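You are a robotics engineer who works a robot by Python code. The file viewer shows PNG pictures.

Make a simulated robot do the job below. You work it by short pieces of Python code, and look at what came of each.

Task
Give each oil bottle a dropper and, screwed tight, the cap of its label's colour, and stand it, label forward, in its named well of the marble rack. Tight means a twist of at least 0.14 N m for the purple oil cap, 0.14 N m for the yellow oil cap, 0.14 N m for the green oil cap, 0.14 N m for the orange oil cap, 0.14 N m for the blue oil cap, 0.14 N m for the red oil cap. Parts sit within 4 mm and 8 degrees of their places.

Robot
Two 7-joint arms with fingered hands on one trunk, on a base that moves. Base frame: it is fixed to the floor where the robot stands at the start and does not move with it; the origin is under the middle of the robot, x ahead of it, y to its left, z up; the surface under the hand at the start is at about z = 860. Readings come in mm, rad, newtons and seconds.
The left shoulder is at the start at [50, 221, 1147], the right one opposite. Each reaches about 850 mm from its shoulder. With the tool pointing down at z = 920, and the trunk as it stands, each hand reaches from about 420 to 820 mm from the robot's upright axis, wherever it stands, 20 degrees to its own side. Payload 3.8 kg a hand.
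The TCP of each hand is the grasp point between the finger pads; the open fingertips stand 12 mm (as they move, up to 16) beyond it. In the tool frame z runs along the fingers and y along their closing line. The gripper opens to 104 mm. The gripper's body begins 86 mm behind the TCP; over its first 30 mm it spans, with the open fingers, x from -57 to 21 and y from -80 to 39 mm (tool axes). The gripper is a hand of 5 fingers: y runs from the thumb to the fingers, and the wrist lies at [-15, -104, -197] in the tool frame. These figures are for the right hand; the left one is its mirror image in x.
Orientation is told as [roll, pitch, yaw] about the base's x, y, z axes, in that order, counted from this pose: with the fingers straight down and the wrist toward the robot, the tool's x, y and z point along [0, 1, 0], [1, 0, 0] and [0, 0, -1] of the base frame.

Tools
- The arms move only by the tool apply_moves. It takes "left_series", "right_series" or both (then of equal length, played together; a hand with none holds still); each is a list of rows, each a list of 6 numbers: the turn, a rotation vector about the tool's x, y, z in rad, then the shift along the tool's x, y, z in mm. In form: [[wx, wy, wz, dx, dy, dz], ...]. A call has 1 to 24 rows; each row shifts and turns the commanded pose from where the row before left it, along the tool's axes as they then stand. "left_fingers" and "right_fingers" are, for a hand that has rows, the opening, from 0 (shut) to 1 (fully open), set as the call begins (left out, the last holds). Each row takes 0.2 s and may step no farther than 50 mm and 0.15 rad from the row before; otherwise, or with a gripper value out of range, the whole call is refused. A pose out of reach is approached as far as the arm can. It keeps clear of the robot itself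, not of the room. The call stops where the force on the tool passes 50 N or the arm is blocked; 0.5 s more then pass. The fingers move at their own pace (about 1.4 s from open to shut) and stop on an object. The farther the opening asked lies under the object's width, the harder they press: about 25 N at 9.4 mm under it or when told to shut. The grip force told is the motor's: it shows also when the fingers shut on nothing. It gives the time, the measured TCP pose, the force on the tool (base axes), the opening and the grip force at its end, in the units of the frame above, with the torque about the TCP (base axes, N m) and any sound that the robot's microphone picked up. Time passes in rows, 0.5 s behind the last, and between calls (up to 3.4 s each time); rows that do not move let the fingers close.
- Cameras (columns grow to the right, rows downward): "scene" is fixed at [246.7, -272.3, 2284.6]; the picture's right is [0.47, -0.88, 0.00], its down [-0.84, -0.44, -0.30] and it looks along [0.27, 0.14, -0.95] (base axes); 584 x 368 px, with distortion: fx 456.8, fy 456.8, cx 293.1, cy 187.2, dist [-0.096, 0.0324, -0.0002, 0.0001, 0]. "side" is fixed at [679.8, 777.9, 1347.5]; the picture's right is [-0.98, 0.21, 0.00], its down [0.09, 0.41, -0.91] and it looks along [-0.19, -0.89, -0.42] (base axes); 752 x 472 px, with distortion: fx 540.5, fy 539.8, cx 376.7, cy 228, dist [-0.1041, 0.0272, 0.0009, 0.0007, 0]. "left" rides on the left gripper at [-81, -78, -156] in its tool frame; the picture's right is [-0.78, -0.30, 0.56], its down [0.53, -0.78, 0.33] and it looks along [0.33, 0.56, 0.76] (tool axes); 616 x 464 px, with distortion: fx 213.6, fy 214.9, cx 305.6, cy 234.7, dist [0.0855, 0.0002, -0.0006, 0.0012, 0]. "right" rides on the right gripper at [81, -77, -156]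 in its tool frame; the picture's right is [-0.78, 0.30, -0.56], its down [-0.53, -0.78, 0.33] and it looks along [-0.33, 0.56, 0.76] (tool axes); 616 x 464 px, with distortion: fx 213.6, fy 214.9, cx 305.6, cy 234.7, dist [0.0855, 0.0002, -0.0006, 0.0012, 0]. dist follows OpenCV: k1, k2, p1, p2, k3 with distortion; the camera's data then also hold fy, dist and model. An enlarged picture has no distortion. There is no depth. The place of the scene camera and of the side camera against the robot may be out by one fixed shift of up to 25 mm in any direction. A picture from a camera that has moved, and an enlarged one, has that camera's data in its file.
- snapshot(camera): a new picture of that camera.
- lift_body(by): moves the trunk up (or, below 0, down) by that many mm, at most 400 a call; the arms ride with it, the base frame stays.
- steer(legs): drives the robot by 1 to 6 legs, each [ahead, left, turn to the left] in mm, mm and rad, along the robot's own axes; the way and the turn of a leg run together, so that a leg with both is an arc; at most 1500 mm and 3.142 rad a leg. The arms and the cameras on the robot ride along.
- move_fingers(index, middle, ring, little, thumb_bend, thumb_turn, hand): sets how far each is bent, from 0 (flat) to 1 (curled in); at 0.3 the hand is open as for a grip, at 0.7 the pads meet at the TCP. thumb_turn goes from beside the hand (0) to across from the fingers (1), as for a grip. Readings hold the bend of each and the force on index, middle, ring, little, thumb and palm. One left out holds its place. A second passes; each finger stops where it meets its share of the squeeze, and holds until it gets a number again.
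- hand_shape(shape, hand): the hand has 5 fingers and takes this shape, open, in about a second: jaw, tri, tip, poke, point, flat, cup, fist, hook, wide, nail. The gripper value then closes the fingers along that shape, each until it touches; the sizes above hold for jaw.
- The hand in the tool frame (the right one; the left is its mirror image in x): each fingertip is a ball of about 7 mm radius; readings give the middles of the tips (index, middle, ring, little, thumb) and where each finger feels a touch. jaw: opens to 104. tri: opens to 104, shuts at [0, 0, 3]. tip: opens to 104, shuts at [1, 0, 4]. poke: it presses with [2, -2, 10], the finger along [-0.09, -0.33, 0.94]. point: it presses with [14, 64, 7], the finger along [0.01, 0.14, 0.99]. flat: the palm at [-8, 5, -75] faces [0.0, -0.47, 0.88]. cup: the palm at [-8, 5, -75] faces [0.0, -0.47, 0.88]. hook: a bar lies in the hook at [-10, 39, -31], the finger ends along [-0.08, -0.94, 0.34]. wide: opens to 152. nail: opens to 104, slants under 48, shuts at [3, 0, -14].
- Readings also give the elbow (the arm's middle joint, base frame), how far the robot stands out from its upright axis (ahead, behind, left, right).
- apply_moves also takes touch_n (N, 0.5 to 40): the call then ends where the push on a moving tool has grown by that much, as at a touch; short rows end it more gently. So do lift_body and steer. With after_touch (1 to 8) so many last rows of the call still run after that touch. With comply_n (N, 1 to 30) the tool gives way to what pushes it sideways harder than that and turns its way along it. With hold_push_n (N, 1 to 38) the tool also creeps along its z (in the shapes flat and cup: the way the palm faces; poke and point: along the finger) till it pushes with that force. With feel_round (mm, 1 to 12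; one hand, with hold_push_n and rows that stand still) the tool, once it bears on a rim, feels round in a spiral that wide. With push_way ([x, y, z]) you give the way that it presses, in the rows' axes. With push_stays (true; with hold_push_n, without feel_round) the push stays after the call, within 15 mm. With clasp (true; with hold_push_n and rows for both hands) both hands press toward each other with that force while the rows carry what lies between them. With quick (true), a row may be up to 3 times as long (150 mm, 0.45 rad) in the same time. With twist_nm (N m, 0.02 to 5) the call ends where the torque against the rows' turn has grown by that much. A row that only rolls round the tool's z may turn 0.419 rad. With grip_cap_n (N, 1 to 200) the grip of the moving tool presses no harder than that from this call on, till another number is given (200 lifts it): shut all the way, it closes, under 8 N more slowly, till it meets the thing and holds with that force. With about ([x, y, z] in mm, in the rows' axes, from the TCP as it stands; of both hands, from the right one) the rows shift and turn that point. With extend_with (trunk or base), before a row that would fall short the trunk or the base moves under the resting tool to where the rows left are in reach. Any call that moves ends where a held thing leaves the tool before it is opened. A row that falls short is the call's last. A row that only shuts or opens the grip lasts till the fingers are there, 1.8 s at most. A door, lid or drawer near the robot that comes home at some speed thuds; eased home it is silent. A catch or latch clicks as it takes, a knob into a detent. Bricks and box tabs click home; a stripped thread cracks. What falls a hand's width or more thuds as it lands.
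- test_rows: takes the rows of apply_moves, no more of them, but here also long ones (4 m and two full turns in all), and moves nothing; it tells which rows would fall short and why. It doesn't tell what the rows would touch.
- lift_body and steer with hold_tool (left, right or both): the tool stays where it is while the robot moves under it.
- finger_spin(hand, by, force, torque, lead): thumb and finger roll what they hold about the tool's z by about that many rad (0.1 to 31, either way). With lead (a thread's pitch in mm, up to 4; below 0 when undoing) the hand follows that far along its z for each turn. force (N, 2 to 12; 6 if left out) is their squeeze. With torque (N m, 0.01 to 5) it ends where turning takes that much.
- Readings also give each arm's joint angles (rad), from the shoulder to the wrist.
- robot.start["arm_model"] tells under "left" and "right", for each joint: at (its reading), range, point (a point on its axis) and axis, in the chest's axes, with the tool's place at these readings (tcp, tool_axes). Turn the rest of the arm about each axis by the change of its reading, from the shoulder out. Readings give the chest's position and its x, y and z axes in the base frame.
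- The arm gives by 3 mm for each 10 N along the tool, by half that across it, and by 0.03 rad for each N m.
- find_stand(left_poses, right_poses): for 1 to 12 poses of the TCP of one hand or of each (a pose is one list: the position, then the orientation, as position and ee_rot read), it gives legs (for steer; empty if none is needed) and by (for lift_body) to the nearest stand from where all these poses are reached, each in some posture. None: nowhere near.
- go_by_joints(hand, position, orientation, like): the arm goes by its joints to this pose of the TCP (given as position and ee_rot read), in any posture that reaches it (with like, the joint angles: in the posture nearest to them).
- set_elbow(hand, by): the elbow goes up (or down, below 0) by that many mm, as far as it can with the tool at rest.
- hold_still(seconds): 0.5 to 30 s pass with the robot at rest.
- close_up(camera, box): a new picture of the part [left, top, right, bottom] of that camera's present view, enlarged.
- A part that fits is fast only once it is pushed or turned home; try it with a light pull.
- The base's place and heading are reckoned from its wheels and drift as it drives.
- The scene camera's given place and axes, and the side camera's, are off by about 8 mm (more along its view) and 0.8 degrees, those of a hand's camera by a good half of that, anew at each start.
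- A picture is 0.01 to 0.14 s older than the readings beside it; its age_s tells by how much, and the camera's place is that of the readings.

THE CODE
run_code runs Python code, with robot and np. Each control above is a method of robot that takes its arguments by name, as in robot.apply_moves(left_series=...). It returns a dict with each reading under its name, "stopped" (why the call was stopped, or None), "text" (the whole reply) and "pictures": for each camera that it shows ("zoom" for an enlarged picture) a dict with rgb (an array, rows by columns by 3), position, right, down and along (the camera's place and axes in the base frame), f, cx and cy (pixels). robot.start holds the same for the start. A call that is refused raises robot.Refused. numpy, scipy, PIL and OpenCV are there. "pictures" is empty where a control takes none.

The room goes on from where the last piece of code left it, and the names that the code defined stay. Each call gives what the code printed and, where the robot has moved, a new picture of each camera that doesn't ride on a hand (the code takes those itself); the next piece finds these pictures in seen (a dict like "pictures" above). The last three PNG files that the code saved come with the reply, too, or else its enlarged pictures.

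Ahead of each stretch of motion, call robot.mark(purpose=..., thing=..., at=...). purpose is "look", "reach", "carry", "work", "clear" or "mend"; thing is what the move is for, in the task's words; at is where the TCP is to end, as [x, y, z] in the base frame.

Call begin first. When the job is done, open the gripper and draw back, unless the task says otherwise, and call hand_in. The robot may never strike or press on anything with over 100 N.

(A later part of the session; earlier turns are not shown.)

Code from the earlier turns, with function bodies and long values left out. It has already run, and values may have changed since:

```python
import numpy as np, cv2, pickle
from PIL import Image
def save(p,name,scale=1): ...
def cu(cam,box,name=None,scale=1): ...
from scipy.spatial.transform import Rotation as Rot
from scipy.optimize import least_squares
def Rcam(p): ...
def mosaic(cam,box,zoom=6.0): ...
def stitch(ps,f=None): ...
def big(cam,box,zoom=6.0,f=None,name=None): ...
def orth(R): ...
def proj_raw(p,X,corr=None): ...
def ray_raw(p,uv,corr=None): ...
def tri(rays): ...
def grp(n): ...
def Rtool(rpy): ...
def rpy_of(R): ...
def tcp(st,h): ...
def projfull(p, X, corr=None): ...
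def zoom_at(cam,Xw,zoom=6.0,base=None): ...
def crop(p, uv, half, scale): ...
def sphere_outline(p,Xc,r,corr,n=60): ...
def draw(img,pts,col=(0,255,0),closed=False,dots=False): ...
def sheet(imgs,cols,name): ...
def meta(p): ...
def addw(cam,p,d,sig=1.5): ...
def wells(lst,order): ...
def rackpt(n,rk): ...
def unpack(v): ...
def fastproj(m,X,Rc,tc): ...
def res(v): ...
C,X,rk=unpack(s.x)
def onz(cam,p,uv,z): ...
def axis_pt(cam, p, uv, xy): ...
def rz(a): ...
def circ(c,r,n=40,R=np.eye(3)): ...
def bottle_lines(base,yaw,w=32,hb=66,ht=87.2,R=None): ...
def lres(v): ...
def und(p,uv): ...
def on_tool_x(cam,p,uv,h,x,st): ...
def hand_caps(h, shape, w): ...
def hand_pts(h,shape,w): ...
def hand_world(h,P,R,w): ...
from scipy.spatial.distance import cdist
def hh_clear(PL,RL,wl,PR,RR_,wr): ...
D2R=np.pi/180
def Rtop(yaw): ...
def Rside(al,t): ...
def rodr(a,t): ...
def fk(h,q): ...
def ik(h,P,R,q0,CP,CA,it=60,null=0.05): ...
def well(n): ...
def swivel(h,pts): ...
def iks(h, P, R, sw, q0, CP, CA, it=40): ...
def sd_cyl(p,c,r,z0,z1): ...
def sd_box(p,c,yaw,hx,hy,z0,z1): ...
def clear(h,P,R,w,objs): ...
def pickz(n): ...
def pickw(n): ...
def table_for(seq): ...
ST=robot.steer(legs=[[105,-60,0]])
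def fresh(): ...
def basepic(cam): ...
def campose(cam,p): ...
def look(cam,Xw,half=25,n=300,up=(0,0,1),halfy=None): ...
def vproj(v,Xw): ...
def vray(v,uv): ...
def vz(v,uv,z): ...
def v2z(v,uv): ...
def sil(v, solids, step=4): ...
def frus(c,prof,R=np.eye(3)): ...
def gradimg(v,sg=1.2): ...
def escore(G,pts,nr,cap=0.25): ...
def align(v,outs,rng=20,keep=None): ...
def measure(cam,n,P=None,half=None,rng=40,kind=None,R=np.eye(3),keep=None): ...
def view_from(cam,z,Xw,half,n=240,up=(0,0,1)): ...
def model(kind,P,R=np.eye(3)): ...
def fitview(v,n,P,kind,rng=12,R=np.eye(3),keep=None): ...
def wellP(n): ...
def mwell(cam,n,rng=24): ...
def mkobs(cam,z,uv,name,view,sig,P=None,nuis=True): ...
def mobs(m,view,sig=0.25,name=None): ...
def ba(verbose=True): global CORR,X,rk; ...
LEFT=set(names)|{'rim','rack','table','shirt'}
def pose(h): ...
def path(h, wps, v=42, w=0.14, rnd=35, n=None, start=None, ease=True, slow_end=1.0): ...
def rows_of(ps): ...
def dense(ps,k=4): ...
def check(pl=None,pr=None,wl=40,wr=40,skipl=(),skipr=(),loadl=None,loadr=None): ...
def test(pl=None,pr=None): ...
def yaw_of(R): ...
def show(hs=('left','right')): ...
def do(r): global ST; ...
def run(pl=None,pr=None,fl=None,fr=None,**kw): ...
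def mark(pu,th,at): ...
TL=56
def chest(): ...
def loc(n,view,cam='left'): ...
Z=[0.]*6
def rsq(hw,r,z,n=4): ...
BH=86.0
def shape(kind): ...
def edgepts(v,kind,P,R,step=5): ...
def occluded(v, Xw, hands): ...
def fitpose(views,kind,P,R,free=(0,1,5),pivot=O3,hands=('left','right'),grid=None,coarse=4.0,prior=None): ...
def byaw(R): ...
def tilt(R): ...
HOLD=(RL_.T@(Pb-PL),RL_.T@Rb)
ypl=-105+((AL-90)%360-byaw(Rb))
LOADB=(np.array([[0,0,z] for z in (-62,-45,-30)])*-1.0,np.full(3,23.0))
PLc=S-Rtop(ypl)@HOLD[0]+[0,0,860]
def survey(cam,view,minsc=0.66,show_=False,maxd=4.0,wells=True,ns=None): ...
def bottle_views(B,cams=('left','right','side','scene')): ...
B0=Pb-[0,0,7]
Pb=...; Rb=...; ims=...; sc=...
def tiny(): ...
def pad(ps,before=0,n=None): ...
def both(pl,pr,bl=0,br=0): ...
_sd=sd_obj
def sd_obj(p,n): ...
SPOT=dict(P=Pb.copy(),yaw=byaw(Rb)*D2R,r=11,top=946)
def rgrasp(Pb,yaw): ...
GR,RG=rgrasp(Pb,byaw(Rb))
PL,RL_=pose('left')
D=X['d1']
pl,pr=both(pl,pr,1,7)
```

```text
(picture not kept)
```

```python
mark('clear','lavender oil bottle',PL+[0,0,60])
run([Z],fl=0.34)
B0=Pb.copy(); Pb,Rb,sc,ims=fitpose(bottle_views(B0,('left','right','side')),'bottle',B0,rz(byaw(Rb)*D2R),free=(0,1,2,5),pivot=np.array([0,0,40.])); print(Pb,byaw(Rb),sc,ST['left_grip_width'])
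SPOT.update(P=Pb.copy(),yaw=byaw(Rb)*D2R); GR,RG=rgrasp(Pb,byaw(Rb))
PL,RL_=pose('left')
pl=path('left',[(PL+[0,0,75],Rtop(25)),(np.r_[D[:2],1005]+[0,-30,0],Rtop(0)),(np.r_[D[:2],918],Rtop(0))],v=48,rnd=45)
pr=path('right',[(GR-RG[:,2]*85,RG),(GR,RG)],v=24,rnd=45)
pl,pr=both(pl,pr,0,5)
c=check(pl,pr,wl=35,wr=58); print(c)
assert ST['left_grip_width']>30 and c['hands'][0]>25 and c['right'][0]>8
mark('reach','dropper (left hand) and lavender oil bottle (right hand)',np.r_[D[:2],886])
run(pl,pr,fr=0.56); show()
G=survey('left','left3',wells=False)
Pb2,Rb2,sc,ims=fitpose(bottle_views(Pb,('right',)),'bottle',Pb,Rb,free=(0,1,5),pivot=np.array([0,0,40.])); print(Pb2,byaw(Rb2),sc)
Pb3,Rb3,sc,ims=fitpose(bottle_views(Pb,('right','side','scene')),'bottle',Pb,Rb,free=(0,1,2,5),pivot=np.array([0,0,40.])); print(Pb3,byaw(Rb3),sc)
sheet(ims+[look('left',X['d1'],50,360)['rgb']],4,'a.png')
```

```text
[ 661.4   -196.781  860.106] -121.40056868268742 0.5702467923140848 36.1
{'left': (2.9, 'spot', 0.0), 'right': (11.0, 'spot', 14.25), 'hands': (51.2, 0.0), 'rows': 16}
left off aim [-2.4  3.7  0. ] [-0.06 -0.11  0.23]
right off aim [2.8 0.6 1.3] [-0.05  0.3  -0.28]
  > left joints allow a turn about the tool's z of: [3.142, -2.618]
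  > right joints allow a turn about the tool's z of: [2.094, -6.109]
left [619.6 292.9 918. ] rpy [-0.1 -0.1  0.2] F [0.3, 0.1, 0.1] T [-0.03, 0.0, 0.0] w 36.7 ff [0.1, 0.1, 0.1, 0.0, 0.0, 0.1] 
    q [ 1.52  1.46 -1.47  1.99  1.13 -0.96  0.68] el [215.7, 447.2, 1137.1] tips [[0.5, 23.6, 4.1], [-0.6, -26.2, 2.2]]
right [ 662.7 -198.7  913.3] rpy [ 55.8   0.2 -31.7] F [-0.4, 0.4, 0.1] T [0.02, 0.01, 0.02] w 57.6 ff [0.1, 0.0, 0.0, 0.1, 0.0, 0.1] 
    q [ 0.35  0.81 -0.44  2.13  0.32 -0.84  1.76] el [224.7, -484.8, 949.2] tips [[8.7, 36.3, 3.1], [-8.4, 35.9, 4.3], [-0.6, -37.1, 3.7]]
left [('lem', [1.1, 0.8]), ('ora', [0.1, 1.2]), ('c_ora', [0.7, 0.9]), ('c_tea', [-0.2, 1.4]), ('c_lem', [-0.3, 1.1]), ('d1', [-0.1, 1.3]), ('d2', [-0.0, 1.1]), ('d3', [0.1, 0.6]), ('d4', [0.1, 0.2]), ('r1', [-0.5, 1.3]), ('r2', [-0.5, 1.2])] left out []
[ 659.373 -199.686  860.106] -124.74370390157002 0.6700825200965201
[ 661.116 -198.94   858.265] -120.27245638131633 0.5919591405326238
at 27 s; pictures: scene, side, a.png
```

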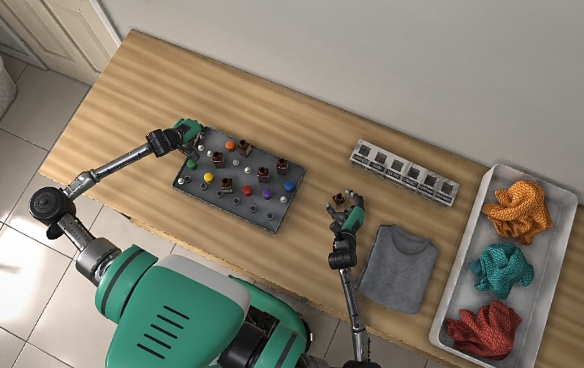

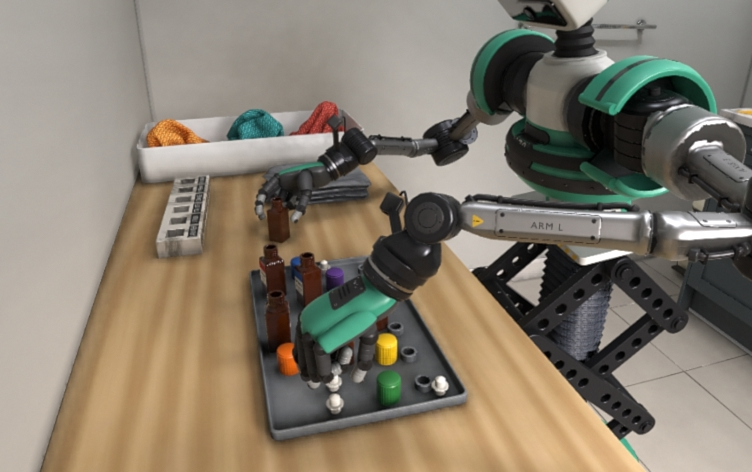

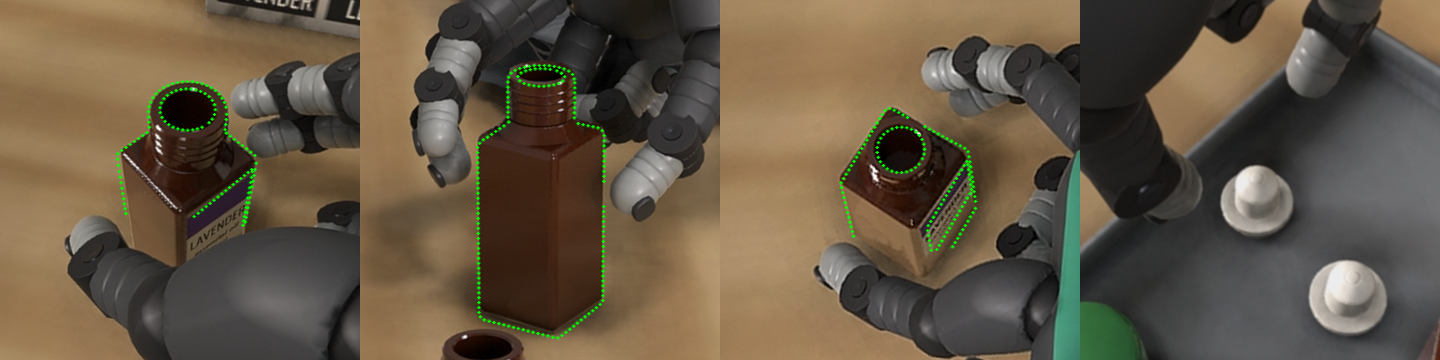

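```python
import inspect
def resect(cam,G,pt=1.5,pr_=0.004):
    P,R=pose(cam); ref=np.array([wellP(m['n'][1:]) if m['n'][0]=='W' else X[m['n']] for m in G]); c=np.array([m['ray'][0] for m in G]); d=np.array([m['ray'][1] for m in G])
    def f(x):
        Q=Rot.from_rotvec(x[3:]).as_matrix(); cc=(c-P)@Q.T+P+x[:3]; dd=d@Q.T
        return np.r_[np.cross(ref-cc,dd).ravel()/0.25,x[:3]/pt,x[3:]/pr_]
    s=least_squares(f,np.zeros(6),loss='soft_l1',x_scale=[1,1,1,.003,.003,.003]); x=s.x
    print('true tool - read:',x[:3].round(2),np.degrees(x[3:]).round(2),'rms',(np.sqrt((s.fun[:-6]**2).sum()/len(G))*0.25).round(2))
    return P+x[:3],Rot.from_rotvec(x[3:]).as_matrix()@R
ba()
G=survey('left',None,wells=False); TL_=resect('left',G)
GD=np.r_[X['d1'][:2],887.0]
pl=path('left',[(GD+[0,0,16],Rtop(0)),(GD,Rtop(0))],v=11,start=TL_)
print(check(pl,wl=30,skipl=['d1']),check(pl,wl=30))
pr=[Z]*(len(pl)-1)
run(pl,pr,fl=0.27,fr=0.0,grip_cap_n=20); show()
G=survey('left',None,wells=False); TL_=resect('left',G); print(TL_[1].T@(X['d1']-TL_[0]))
def tipview(cam,Xw,half,h,n=480,true=None):
    v=look(cam,Xw,half,n,up=(1,0,0) if cam=='scene' else (0,0,1)); im=v['rgb'].copy(); P,R=true or pose(h)
    for i in ((0,4) if h=='left' else (0,1,4)):
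        q=P+R@np.array(ST[h+'_fingertips'][i]); draw(im,vproj(v,circ(q,7,24,v['R'].T)),dots=True)
    return im
sheet([tipview('left',GD,32,'left'),tipview('side',GD,32,'left',true=TL_),tipview('side',pose('right')[0],60,'right')],3,'a.png')
```

```text
rms 0.65 worst [('scene', None, 'Wlem', 1.7), ('scene', None, 'w_pep_FL', 1.6), ('side', 'prepoint', None, 1.5), ('left', 'left1', 'd5', 1.5), ('scene', None, 'Wtea', 1.4)]
scene [-0.037 -0.801  0.076] [ 6.789 -5.238  7.66 ] sd [2.8 3.1 1.8]
side [-0.38   0.13  -0.122] [ 1.9    8.655 10.089] sd [1.1 0.9 1.2]
left [ 0.356 -0.001  0.095] [-0.019  0.847  3.232] sd [0.5 0.4 0.6]
right [-0.243 -0.286 -0.347] [-1.999  0.08   9.06 ] sd [0.7 0.7 0.7]
z [950.866 897.379 890.205 875.459] [0.543 0.58  0.589 0.611] off [ 2.341 -1.664 -0.001] rack [ 857.292 -199.088    0.019  893.457  860.24    58.005   34.275   47.508   31.433   32.567]
left3 [0.  0.  0.2] [ 0.67 -0.11  0.27]
right0 [-1.1 -0.1 -0.4] [-0.06  0.14  0.55]
right1 [-0.6  1.4  1.3] [ 0.32 -0.01 -0.59]
right2 [ 1.9 -1.5 -1.4] [-0.19 -0.22  0.09]
left [('lem', [0.7, 0.3]), ('ora', [0.2, 0.6]), ('c_ora', [0.7, 0.5]), ('c_tea', [0.0, 0.8]), ('c_lem', [-0.0, 0.5]), ('d1', [0.0, 0.6]), ('d2', [0.1, 0.5]), ('d3', [0.2, 0.2]), ('d4', [0.2, -0.0]), ('r1', [-0.2, 0.7]), ('r2', [-0.2, 0.6])] left out []
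true tool - read: [ 0.04 -0.57 -0.44] [0.14 0.   0.04] rms 0.11
{'left': (10.6, 'rim', 6.0), 'hands': (384.7, 4.0), 'rows': 6} {'left': (5.3, 'd1', 6.0), 'hands': (384.7, 4.0), 'rows': 6}
left off aim [ 2.4 -0.2  1.4] [-0.06 -0.11 -0.11]
  > left joints allow a turn about the tool's z of: [3.142, -2.618]
  > right joints allow a turn about the tool's z of: [2.094, -6.109]
left [624.1 289.3 888.4] rpy [-0.1 -0.1 -0.1] F [0.1, -0.5, 0.0] T [0.03, -0.02, -0.02] w 28.2 ff [0.0, 0.0, 0.1, 0.0, 0.0, 0.1] 
    q [ 1.47  1.43 -1.49  1.97  1.07 -0.9   0.71] el [222.4, 443.6, 1133.3] tips [[-1.1, 20.8, 4.0], [-0.4, -21.8, 2.9]]
right [ 662.6 -198.8  912.9] rpy [ 55.8   0.2 -31.7] F [-0.9, 0.7, 0.1] T [0.04, 0.0, -0.03] w 25.7 ff [9.3, 8.7, 0.0, 0.0, 18.0, 0.1] 
    q [ 0.34  0.81 -0.44  2.13  0.32 -0.84  1.76] el [224.7, -484.8, 949.2] tips [[8.9, 19.3, 3.4], [-8.7, 18.6, 3.6], [0.3, -22.2, 3.5]]
left [('lem', [0.3, 1.3]), ('ora', [0.2, 1.0]), ('c_tea', [0.4, 0.8]), ('c_lem', [0.5, 0.8]), ('d1', [0.1, 0.7]), ('d2', [0.2, 0.7]), ('d3', [0.4, 0.9]), ('d4', [0.4, 0.9]), ('r2', [0.5, 0.9])] left out ['c_ora']
true tool - read: [-0.36 -0.91  0.42] [ 0.11 -0.01 -0.04] rms 0.1
[ 1.083 -2.055 -1.39 ]
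at 29 s; pictures: scene, side, a.png
```

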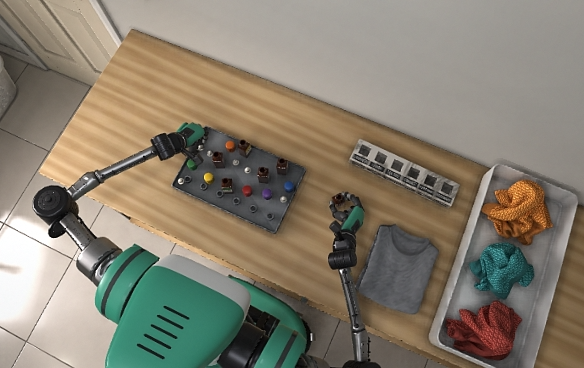

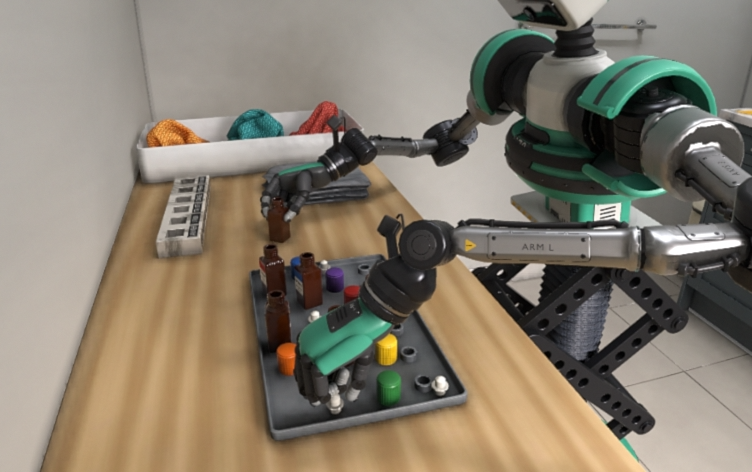

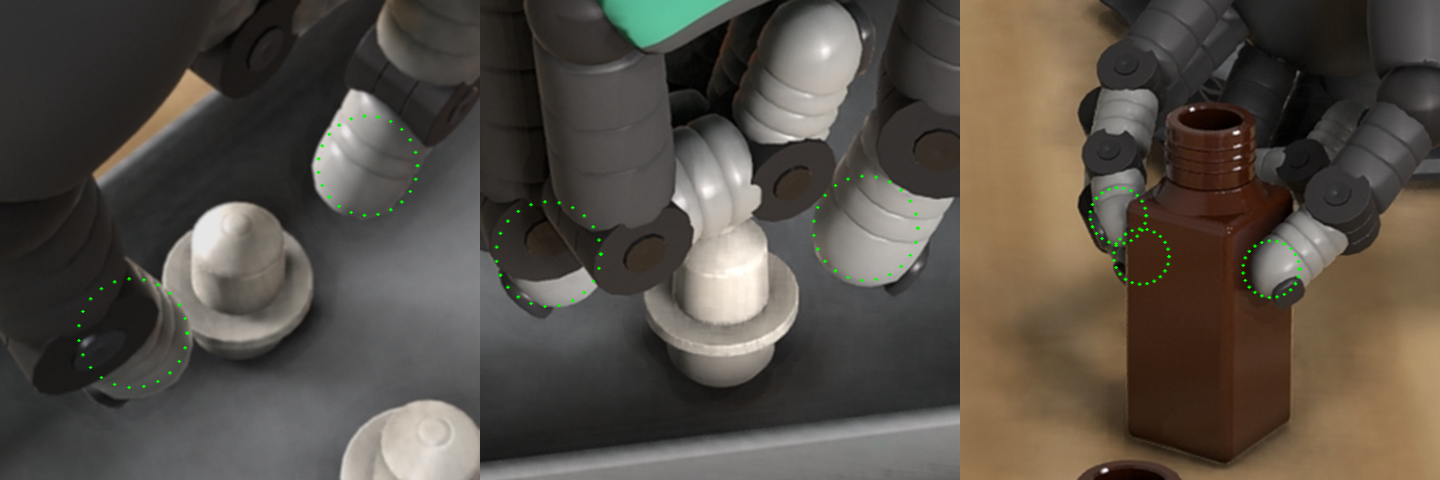

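```python
run([[0,0,0,1.2,-0.6,1.1]])
G=survey('left',None,wells=False); TL_=resect('left',G); print(TL_[1].T@(X['d1']-TL_[0]))
run([Z],fl=0.0,grip_cap_n=7); show(['left'])
def dropper_fit(P0,R0_,cams,free=(0,1,2,3,4),half=24,grid=None):
    V=[look(c,P0+R0_@[0,0,12],half,360) for c in cams]
    return fitpose(V,'dropper',P0,R0_,free=free,pivot=np.array([0,0,15.]),grid=grid)
Pd,Rd,sc,ims=dropper_fit(X['d1']-[0,0,24],np.eye(3),('left','side')); print(Pd+[0,0,24]-X['d1'],tilt(Rd),sc)
sheet([tipview('left',GD,24,'left',360),tipview('side',GD,24,'left',360,true=TL_)]+ims,4,'a.png')
```

```text
left [('lem', [0.1, 0.9]), ('ora', [0.3, 0.8]), ('c_tea', [0.5, 0.7]), ('c_lem', [0.5, 0.7]), ('d1', [0.2, 0.4]), ('d2', [0.3, 0.4]), ('d3', [0.3, 0.7]), ('d4', [0.3, 0.7]), ('r2', [0.6, 0.8])] left out ['c_ora', 'r1']
true tool - read: [-0.52 -0.64  0.39] [ 0.07 -0.04  0.05] rms 0.09
[ 0.92  -1.095 -3.413]
  > left joints allow a turn about the tool's z of: [3.142, -2.618]
left [623.6 288.8 886.8] rpy [-0.1 -0.2 -0.1] F [-0.2, 0.4, 1.0] T [-0.01, -0.02, 0.01] w 7.5 ff [7.3, 0.1, 0.0, 0.0, 6.7, 0.1] 
    q [ 1.46  1.43 -1.49  1.96  1.07 -0.89  0.71] el [220.8, 445.4, 1133.1] tips [[-0.7, 11.1, 4.7], [0.1, -12.1, 3.3]]
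[0.29  0.892 0.436] [ 1.2 -0.1] 0.7408491549177317
at 31 s; pictures: scene, side, a.png
```

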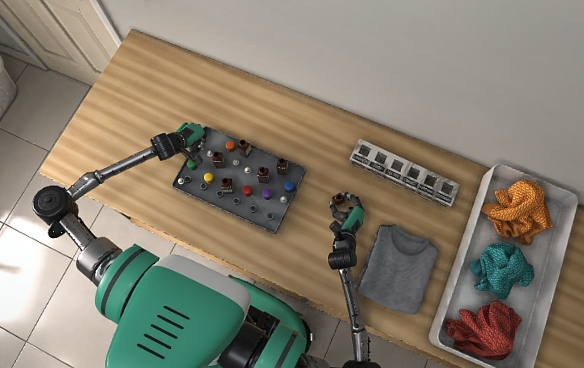

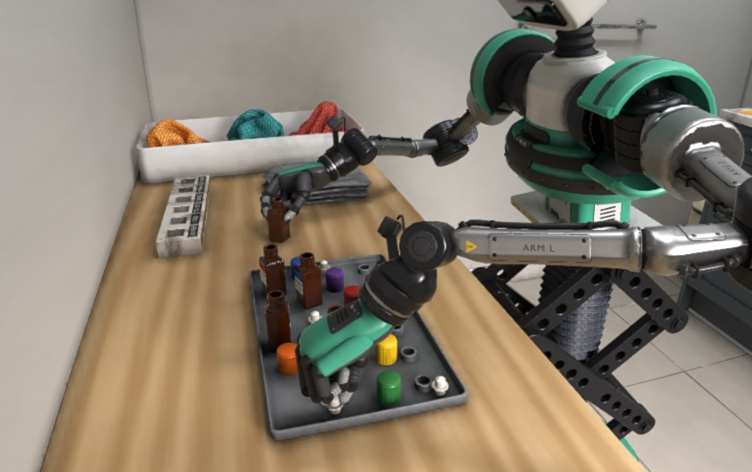

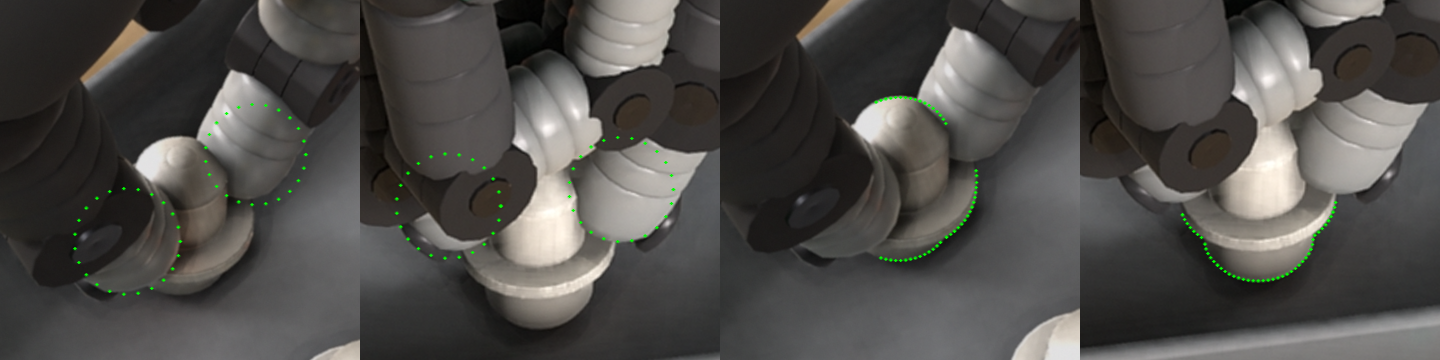

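```python
PL,RL_=pose('left'); HD=(RL_.T@(Pd-PL),RL_.T@Rd); print(HD[0]); LEFT.discard('d1')
Pb,Rb,sc,ims=fitpose(bottle_views(Pb,('right','side','scene')),'bottle',Pb,Rb,free=(0,1,2,3,4,5),pivot=np.array([0,0,60.])); print(Pb,byaw(Rb),tilt(Rb),sc)
MO=Pb+Rb@[0,0,BH]; SPOT.update(P=Pb.copy(),yaw=byaw(Rb)*D2R)
ms=[measure(c,'mouth',P=MO,kind='b',rng=20,half=20) for c in ('right','side','scene')]; print([m['P'].round(1) for m in ms],tri([m['ray'] for m in ms]),tri([m['ray'] for m in ms[1:]]))
PSI=-80
print([(ps,round(hh_clear(MO+[0,0,10],Rtop(ps),30,*pose('right'),26))) for ps in range(-120,-40,10)])
T=MO+[0,0,7]-Rtop(PSI)@HD[0]
pl=path('left',[(np.r_[PL[:2],1015],Rtop(-3)),(np.r_[T[:2],1020]+[0,25,0],Rtop(PSI+4)),(T,Rtop(PSI))],v=48,rnd=50)
LOADD=(np.array([[0,0,10.]]),np.array([12.]))
print(check(pl,wl=8,wr=26,loadl=LOADD),test(pl)); sheet(ims+[m['im'] for m in ms],3,'a.png')
```

```text
[ 1.585 -1.713 20.151]
[ 661.037 -197.406  859.244] -117.94412399631078 [-1.1 -1.2] 0.5856462440469679
[array([ 659. , -198.9,  945.2]), array([ 660. , -199.8,  945.2]), array([ 660.1, -197.3,  945.2])] [ 659.797 -198.136  945.365] [ 659.937 -197.323  946.174]
[(-120, 9), (-110, 13), (-100, 10), (-90, 7), (-80, 5), (-70, 4), (-60, 5), (-50, 5)]
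{'left': (11.8, 'rim', 0.0), 'left load': (4.4, 'spot', 16.0), 'hands': (19.1, 16.0), 'rows': 16} every row is in reach
left fingertips at the last pose, as now bent (base frame): [[658.0, -211.0, 968.0], [666.0, -196.0, 1024.0], [681.0, -189.0, 1032.0], [692.0, -187.0, 1038.0], [655.0, -188.0, 970.0]]
at 31 s; pictures: scene, side, a.png
```

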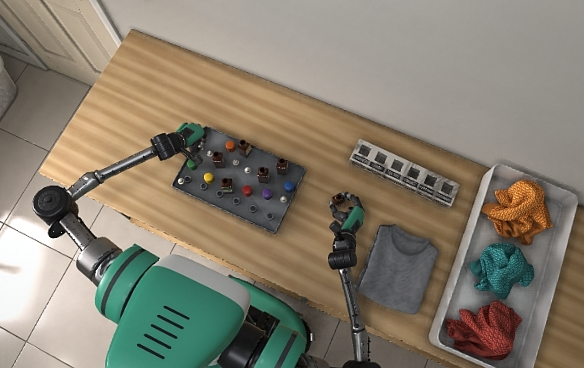

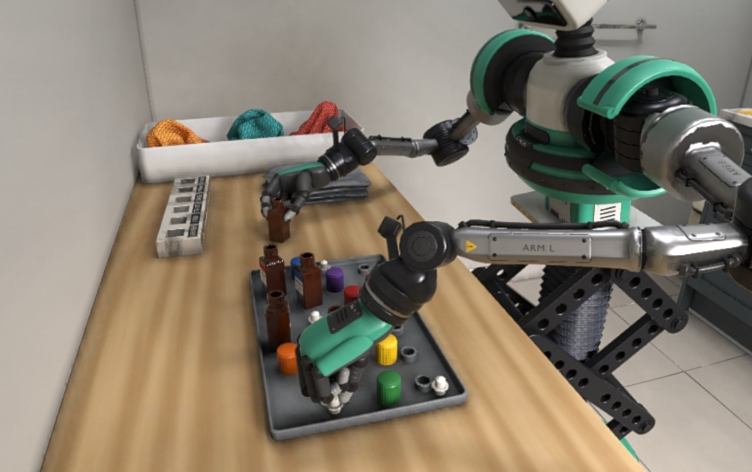

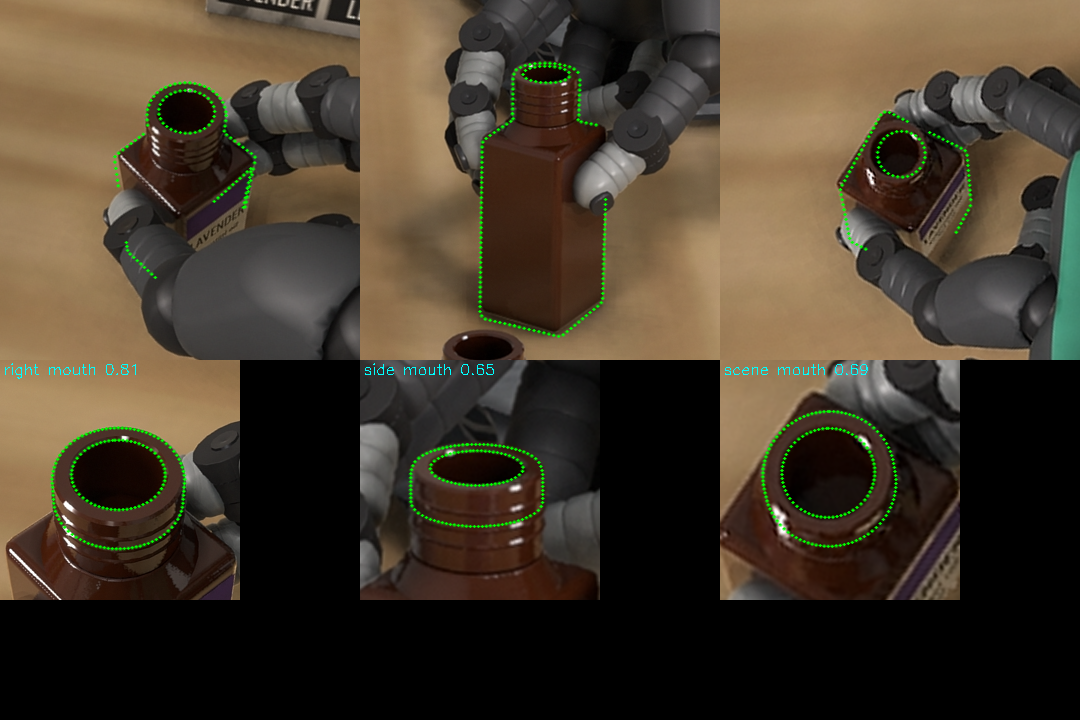

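```python
def hh_pair(PL,RL,wl,PR,RR_,wr):
    a,ra=hand_world('left',PL,RL,wl); b,rb=hand_world('right',PR,RR_,wr)
    D=cdist(a,b)-ra[:,None]-rb[None]; i,j=np.unravel_index(D.argmin(),D.shape); return round(D.min(),1),hand_pts('left','tip',wl)[0][i].round(),hand_pts('right','tri',wr)[0][j].round()
MO=np.array([659.9,-197.4,946.0])
for ps in range(-110,21,10): print(ps,hh_pair(MO+[0,0,11],Rtop(ps),8,*pose('right'),27),hh_pair(MO+[0,0,12],Rtop(ps),36,*pose('right'),27))
v=look('side',MO+[0,0,10],110,700); im=v['rgb'].copy(); p,r=hand_world('right',*pose('right'),27)
for q,rr in zip(p[::2],r[::2]):
    if rr<20: draw(im,vproj(v,circ(q,rr,20,v['R'].T)),(255,255,0))
sheet([v['rgb'],im],2,'a.png')
```

```text
-110 (np.float64(16.8), array([ -2.,  26., -12.]), array([  3., -29., -57.])) (np.float64(13.3), array([-0., 25.,  3.]), array([  3., -29., -49.]))
-100 (np.float64(16.3), array([ -2.,  26., -12.]), array([ 11.,  33., -58.])) (np.float64(11.0), array([ -2.,  34., -12.]), array([ 11.,  32., -63.]))
-90 (np.float64(13.8), array([ -2.,  26., -12.]), array([ 11.,  33., -53.])) (np.float64(8.0), array([ -2.,  34., -12.]), array([ 11.,  33., -58.]))
-80 (np.float64(12.2), array([ -2.,  26., -12.]), array([ 11.,  33., -53.])) (np.float64(6.3), array([ -2.,  34., -12.]), array([ 11.,  33., -58.]))
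-70 (np.float64(11.7), array([ -2.,  26., -12.]), array([ 11.,  34., -48.])) (np.float64(5.8), array([-1., 27., -1.]), array([ 11.,  35., -43.]))
-60 (np.float64(12.2), array([ -2.,  26., -12.]), array([ 11.,  34., -48.])) (np.float64(5.8), array([-0., 25.,  3.]), array([ 10.,  35., -33.]))
-50 (np.float64(12.7), array([ -85.,  -84., -170.]), array([  85.,  -84., -170.])) (np.float64(6.4), array([-0., 25.,  3.]), array([ 10.,  34., -28.]))
-40 (np.float64(0.1), array([ -85.,  -84., -170.]), array([  85.,  -84., -171.])) (np.float64(1.0), array([ -85.,  -84., -170.]), array([  85.,  -84., -171.]))
-30 (np.float64(-6.3), array([ -85.,  -84., -170.]), array([  85.,  -84., -171.])) (np.float64(-5.3), array([ -85.,  -84., -170.]), array([  85.,  -84., -171.]))
-20 (np.float64(-3.9), array([ -85.,  -84., -170.]), array([  85.,  -84., -171.])) (np.float64(-2.9), array([ -85.,  -84., -170.]), array([  85.,  -84., -171.]))
-10 (np.float64(6.3), array([ -85.,  -84., -170.]), array([  85.,  -84., -171.])) (np.float64(7.1), array([ -85.,  -84., -170.]), array([  85.,  -84., -171.]))
0 (np.float64(8.1), array([  15.,  -75., -156.]), array([  85.,  -84., -170.])) (np.float64(5.7), array([ -0., -25.,   2.]), array([  3., -29., -49.]))
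10 (np.float64(-1.2), array([  15.,  -75., -156.]), array([  85.,  -84., -170.])) (np.float64(-0.7), array([  15.,  -75., -156.]), array([  85.,  -84., -170.]))
20 (np.float64(-7.4), array([  15.,  -75., -156.]), array([  85.,  -84., -170.])) (np.float64(-6.8), array([  15.,  -75., -156.]), array([  85.,  -84., -170.]))
at 31 s; pictures: a.png
```

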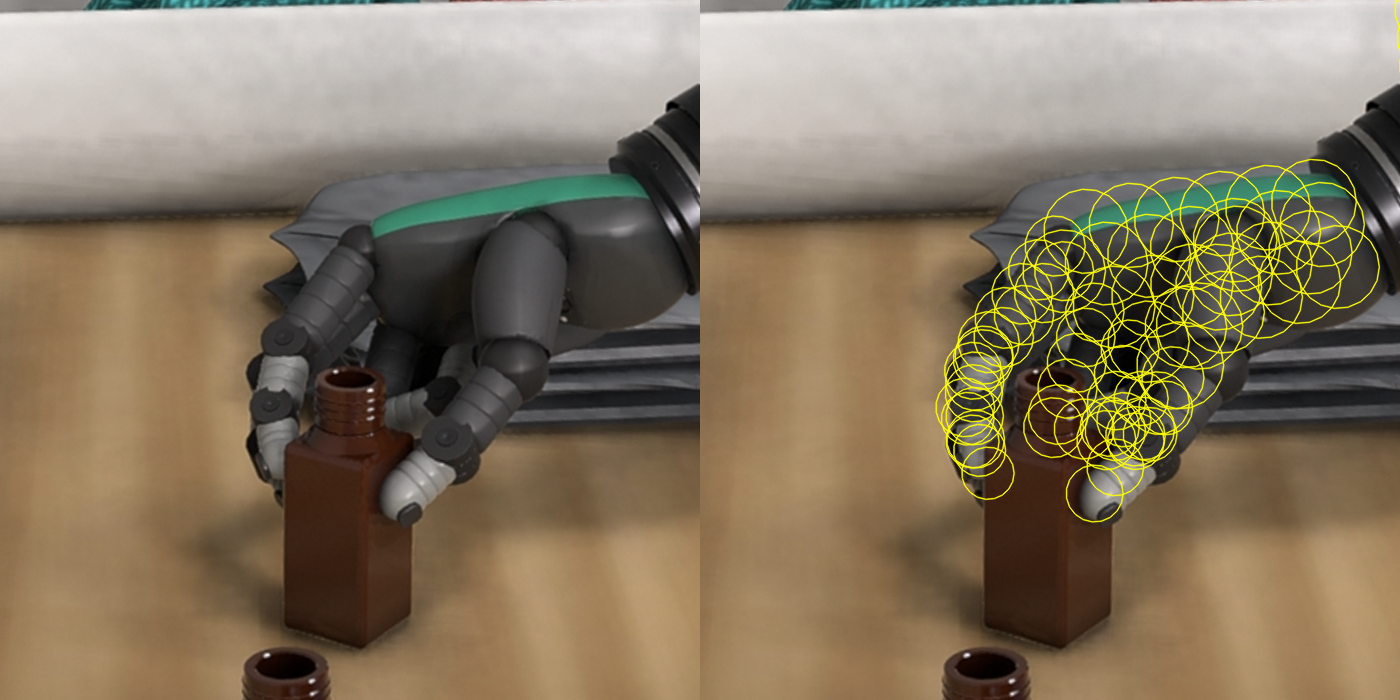

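```python
PSI=-85
T=MO+[0,0,6]-Rtop(PSI)@HD[0]
pl=path('left',[(np.r_[PL[:2],1015],Rtop(-3)),(np.r_[T[:2],1020]+[0,25,0],Rtop(PSI+4)),(T,Rtop(PSI))],v=48,rnd=50)
print(check(pl,wl=8,wr=26,loadl=LOADD))
mark('carry','dropper',T-[0,0,15])
run(pl); show()
def rel_measure(kind,H,cams=('left','right','side'),half=30,mouth=True,n=400):
    PL,RL_=pose('left'); P0=PL+RL_@H[0]; R_=RL_@H[1]; hgt=dict(dropper=12,cap=15)[kind]
    V=[look(c,(P0+R_@[0,0,hgt]+MO)/2,half,n) for c in cams]
    P1,R1,sc,ims=fitpose(V,kind,P0,R_,free=(0,1,2,3,4),pivot=np.array([0,0,hgt+3.]),grid=[[-2,0,2],[-2,0,2],[0],[0],[0]])
    print(kind,P1.round(1),'tilt',tilt(R1),'sc',round(sc,2),'vs read',(P1-P0).round(1))
    return V,P1,R1,ims
V,Pd,Rd,ims=rel_measure('dropper',HD)
for v,im in zip(V,ims):
    for o in model('b',MO): draw(im,sil(v,o)[0],(0,255,255),dots=True)
sheet(ims,3,'a.png')
```

```text
{'left': (11.8, 'rim', 0.0), 'left load': (4.2, 'spot', 16.0), 'hands': (20.6, 16.0), 'rows': 16}
left off aim [-0.3  0.2 -0.4] [-0.19  0.16  0.03]
  > left joints allow a turn about the tool's z of: [0.349, -2.269]
left [ 658.2 -199.   971.8] rpy [ -0.2  -0.2 -85. ] F [0.1, 0.2, -0.3] T [-0.01, 0.04, 0.01] w 7.9 ff [3.3, 0.0, 0.0, 0.1, 3.3, 0.1] 
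    q [ 1.64  0.07 -1.37  1.03  1.76 -1.15 -0.6 ] el [448.2, 153.7, 1135.2] tips [[-0.7, 11.1, 4.7], [-2.0, -13.2, 3.6]]
right [ 662.7 -198.9  912.9] rpy [ 55.8   0.2 -31.7] F [-0.2, -0.2, -0.5] T [0.01, 0.01, -0.01] w 23.6 ff [10.1, 10.0, 0.0, 0.1, 20.0, 0.0] 
    q [ 0.34  0.81 -0.44  2.12  0.32 -0.83  1.76] el [224.7, -484.8, 949.2] tips [[8.9, 19.3, 3.4], [-7.5, 19.0, 4.2], [0.2, -23.2, 3.3]]
dropper [ 658.7 -198.1  950.1] tilt [ 1.  -0.4] sc 0.57 vs read [-0.9 -0.9 -1.6]
at 35 s; pictures: scene, side, a.png
```

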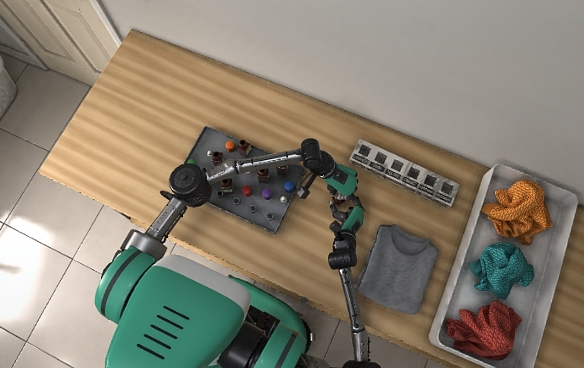

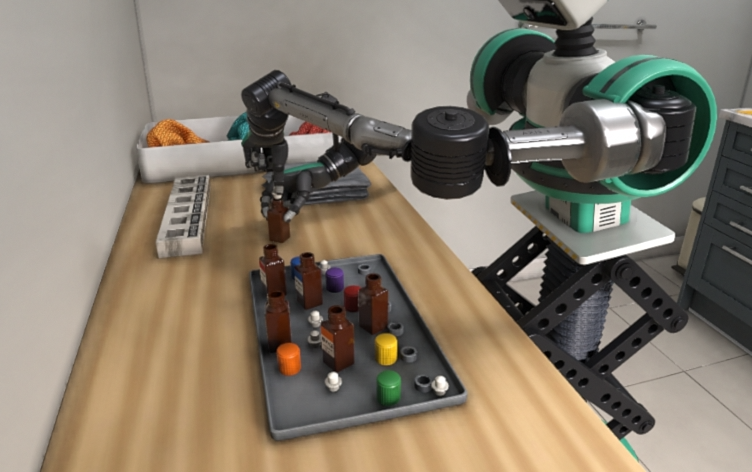

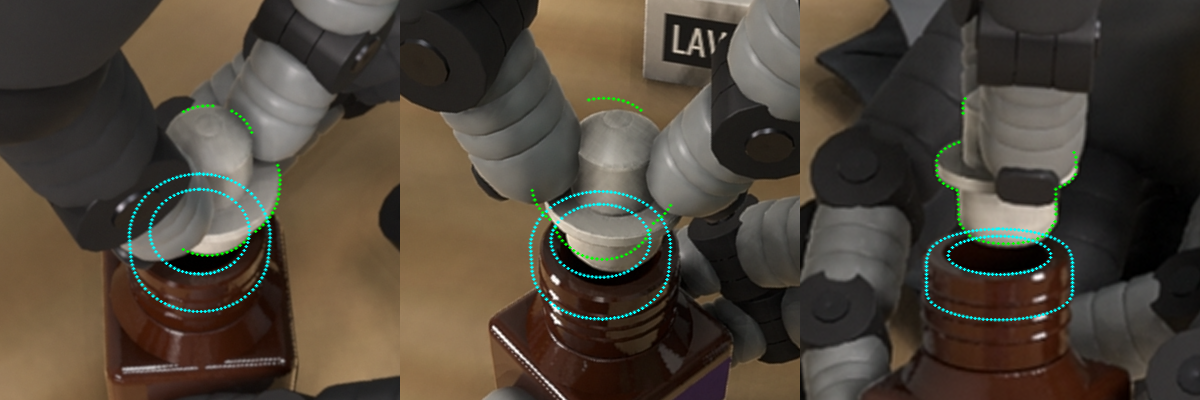

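```python
def neck_pts(v,MO):
    a=[];b=[]
    for r,dz in ((7.75,0),):
        c=circ(MO+[0,0,dz],r,60); a.append(c[:-1]); b.append(c[:-1]+(c[1:]-c[:-1])*0.1)
    s_=frus(MO,[(0,10.5),(-0.8,10.95),(-12,10.95)]); q=vproj(v,s_).astype(np.float32); i=cv2.convexHull(q,returnPoints=False)[:,0]; L=s_[np.r_[i,i[0]]]
    d=np.r_[0,np.cumsum(np.linalg.norm(np.diff(L,axis=0),axis=1))]; t=np.arange(0.3,d[-1]-0.3,0.8); f=lambda t: np.c_[[np.interp(t,d,L[:,k]) for k in range(3)]].T
    A,B=f(t),f(t+0.1); k=A[:,2]>MO[2]-11.8; a.append(A[k]);b.append(B[k])
    return np.vstack(a),np.vstack(b)
def lock_on(v,a,b,hide=None,rng=18,hands=('left','right'),skip_hand_near=True):
    # shift the view so that the given edge points lie on their edges
    k=~occluded(v,a,hands); q=vproj(v,a)
    if hide is not None:
        for s_ in hide:
            hq=cv2.convexHull(vproj(v,s_).astype(np.float32)); k&=np.array([cv2.pointPolygonTest(hq,(float(x),float(y)),True)<-4 for x,y in q])
    q=q[k]; t=vproj(v,b[k])-q; t/=np.linalg.norm(t,axis=1)[:,None]+1e-9; nr=np.c_[-t[:,1],t[:,0]]; best=np.zeros(2)
    if len(q)<12: return None
    for st,rg,sg in ((2,rng,2.2),(0.5,3,1.3),(0.125,0.75,1.3)):
        G=gradimg(v,sg); x=np.arange(-rg,rg+1e-6,st); sh=np.stack(np.meshgrid(x,x),-1).reshape(-1,2)+best
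        sc=escore(G,q[None]+sh[:,None],nr[None]).mean(1)-1e-4*(sh**2).sum(1)*(st>1); best=sh[sc.argmax()]
    v['cx']+=best[0]; v['cy']+=best[1]; v['lock']=q+best; return best*v['D']/v['f']
def rel_measure(kind,H,cams=('left','right','side'),half=30,n=400,free=(0,1,2,3,4)):
    PL,RL_=pose('left'); P0=PL+RL_@H[0]; R_=RL_@H[1]; hgt=dict(dropper=12,cap=15)[kind]
    V=[look(c,(P0+R_@[0,0,hgt]+MO)/2,half,n) for c in cams]; W=[]
    for v in V:
        s_=lock_on(v,*neck_pts(v,MO),hide=[x@R_.T+P0 for x in shape(kind)[0]]); print(v['cam'],None if s_ is None else s_.round(1),end='; ')
        if s_ is not None: W.append(v)
    P1,R1,sc,ims=fitpose(W,kind,P0,R_,free=free,pivot=np.array([0,0,hgt+3.]),grid=[[-2,0,2],[-2,0,2],[-2,0,2],[0],[0]][:len(free)])
    print('\n',kind,'foot - mouth',(P1-MO).round(1),'tilt',tilt(R1),'sc',round(sc,2),'vs read',(P1-P0).round(1))
    for v,im in zip(W,ims): draw(im,v['lock'],(0,255,255),dots=True)
    return W,P1,R1,ims
V,Pd,Rd,ims=rel_measure('dropper',HD,half=24,n=480); sheet(ims,3,'a.png')
```

```text
left [-0.8 -0.3]; right [1.4 1.3]; side [-0.7 -0.2]; 
 dropper foot - mouth [-2.  -1.4  4. ] tilt [2.1 0.4] sc 0.66 vs read [-1.7 -1.5 -1.7]
at 35 s; pictures: a.png
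```

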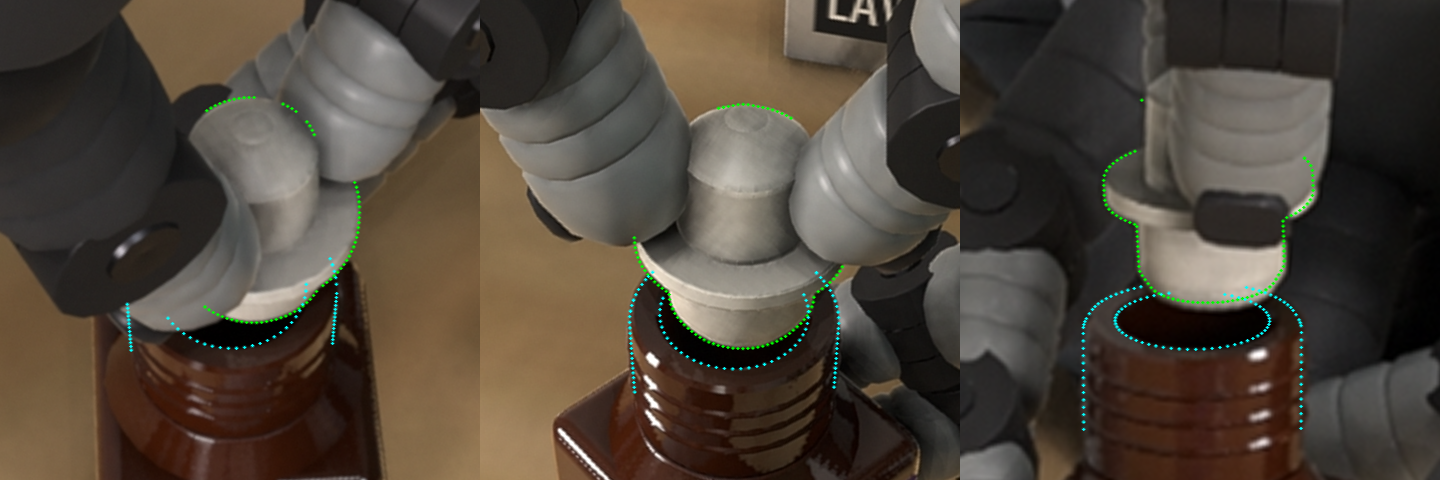

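```python
def wrow(h,d,w=(0,0,0)):
    R=pose(h)[1]; return [float(x) for x in np.r_[R.T@np.array(w,float),R.T@np.array(d,float)]]
PL,RL_=pose('left'); HD=(RL_.T@(Pd-PL),RL_.T@Rd)
run([wrow('left',[1.9,1.4,-2.0])]); print(pose('left')[0]-PL)
V,Pd,Rd,ims=rel_measure('dropper',HD,half=24,n=400); sheet(ims,3,'a.png')
```

```text
[ 1.   2.1 -1.4]
left [-0.7  0.9]; right [1.4 1.4]; side [-0.7 -0.2]; 
 dropper foot - mouth [-0.3  0.3  2.4] tilt [1.6 0.4] sc 0.7 vs read [ 0.7 -0.4 -0.2]
at 36 s; pictures: scene, side, a.png
```

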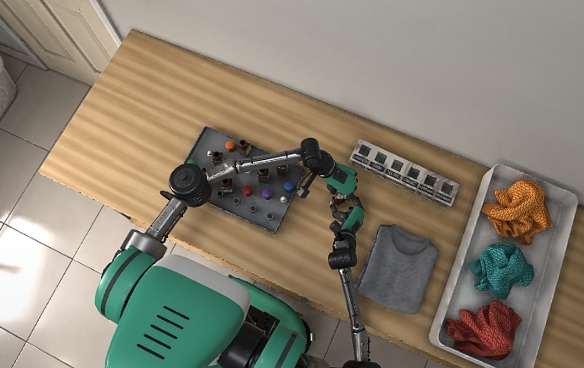

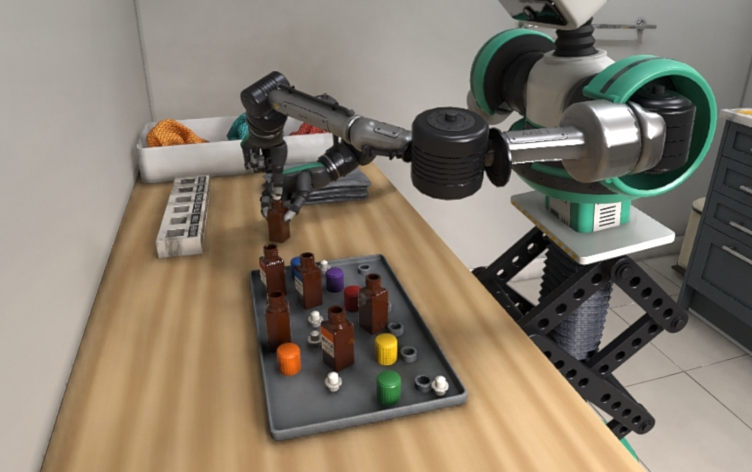

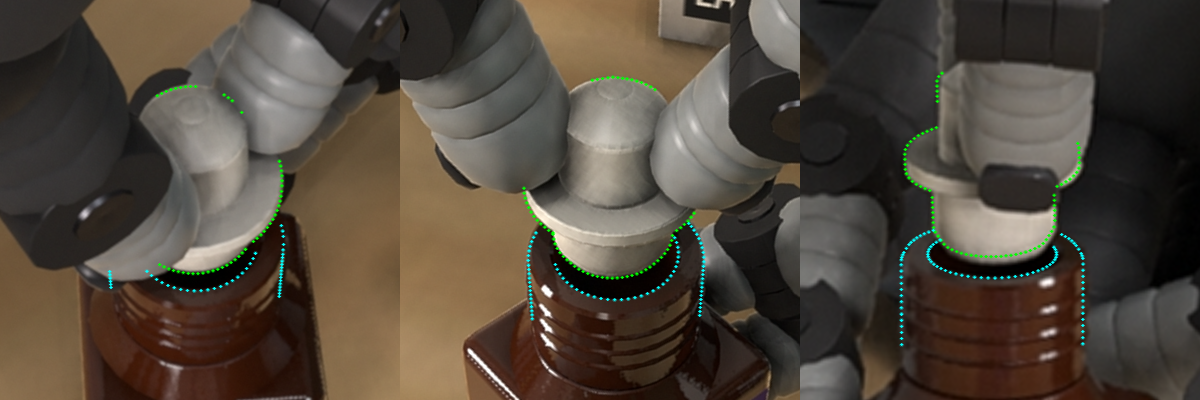

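```python
PL,RL_=pose('left'); HD=(RL_.T@(Pd-PL),RL_.T@Rd)
mark('work','dropper',PL-[0,0,12])
run([[0,0,0,0,0,2.0]]*8,touch_n=4,grip_cap_n=12); show(); print(pose('left')[0]-PL)
V,Pd,Rd,ims=rel_measure('dropper',HD,half=24,n=400); sheet(ims,3,'a.png')
```

```text
STOPPED: stopped in row 8 (left hand): the force on the tool changed by as much as was asked; the commanded pose now lies on the row's line, as far along as the tool got
  > left joints allow a turn about the tool's z of: [0.349, -2.269]
  > heard: snap
  > stopped in row 8 (left hand): the force on the tool changed by as much as was asked; the commanded pose now lies on the row's line, as far along as the tool got
left [ 660.  -198.5  958.9] rpy [ -0.2  -0.2 -85. ] F [-0.4, 0.0, -0.9] T [-0.05, 0.0, -0.01] w 7.8 ff [9.4, 0.0, 0.1, 0.1, 8.9, 0.0] 
    q [ 1.61  0.07 -1.37  1.03  1.74 -1.13 -0.61] el [446.2, 152.0, 1126.2] tips [[-1.0, 9.7, 3.8], [-0.8, -11.6, 3.1]]
right [ 662.3 -198.6  911.6] rpy [ 56.    0.2 -31.7] F [1.5, -0.5, -0.7] T [0.03, 0.02, -0.01] w 23.6 ff [10.5, 9.8, 0.1, 0.1, 19.8, 0.0] 
    q [ 0.34  0.81 -0.44  2.12  0.32 -0.83  1.76] el [225.5, -483.3, 948.2] tips [[8.9, 19.3, 3.4], [-7.5, 19.0, 4.2], [0.2, -23.2, 3.3]]
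[  0.8  -1.6 -11.5]
left [-1.1 -1.5]; right [2.  0.8]; side [-1.5  0.1]; 
 dropper foot - mouth [-1.3 -0.7 -6.2] tilt [-1.4  5.9] sc 0.47 vs read [-1.8  0.5  2.9]
at 38 s; pictures: scene, side, a.png
```

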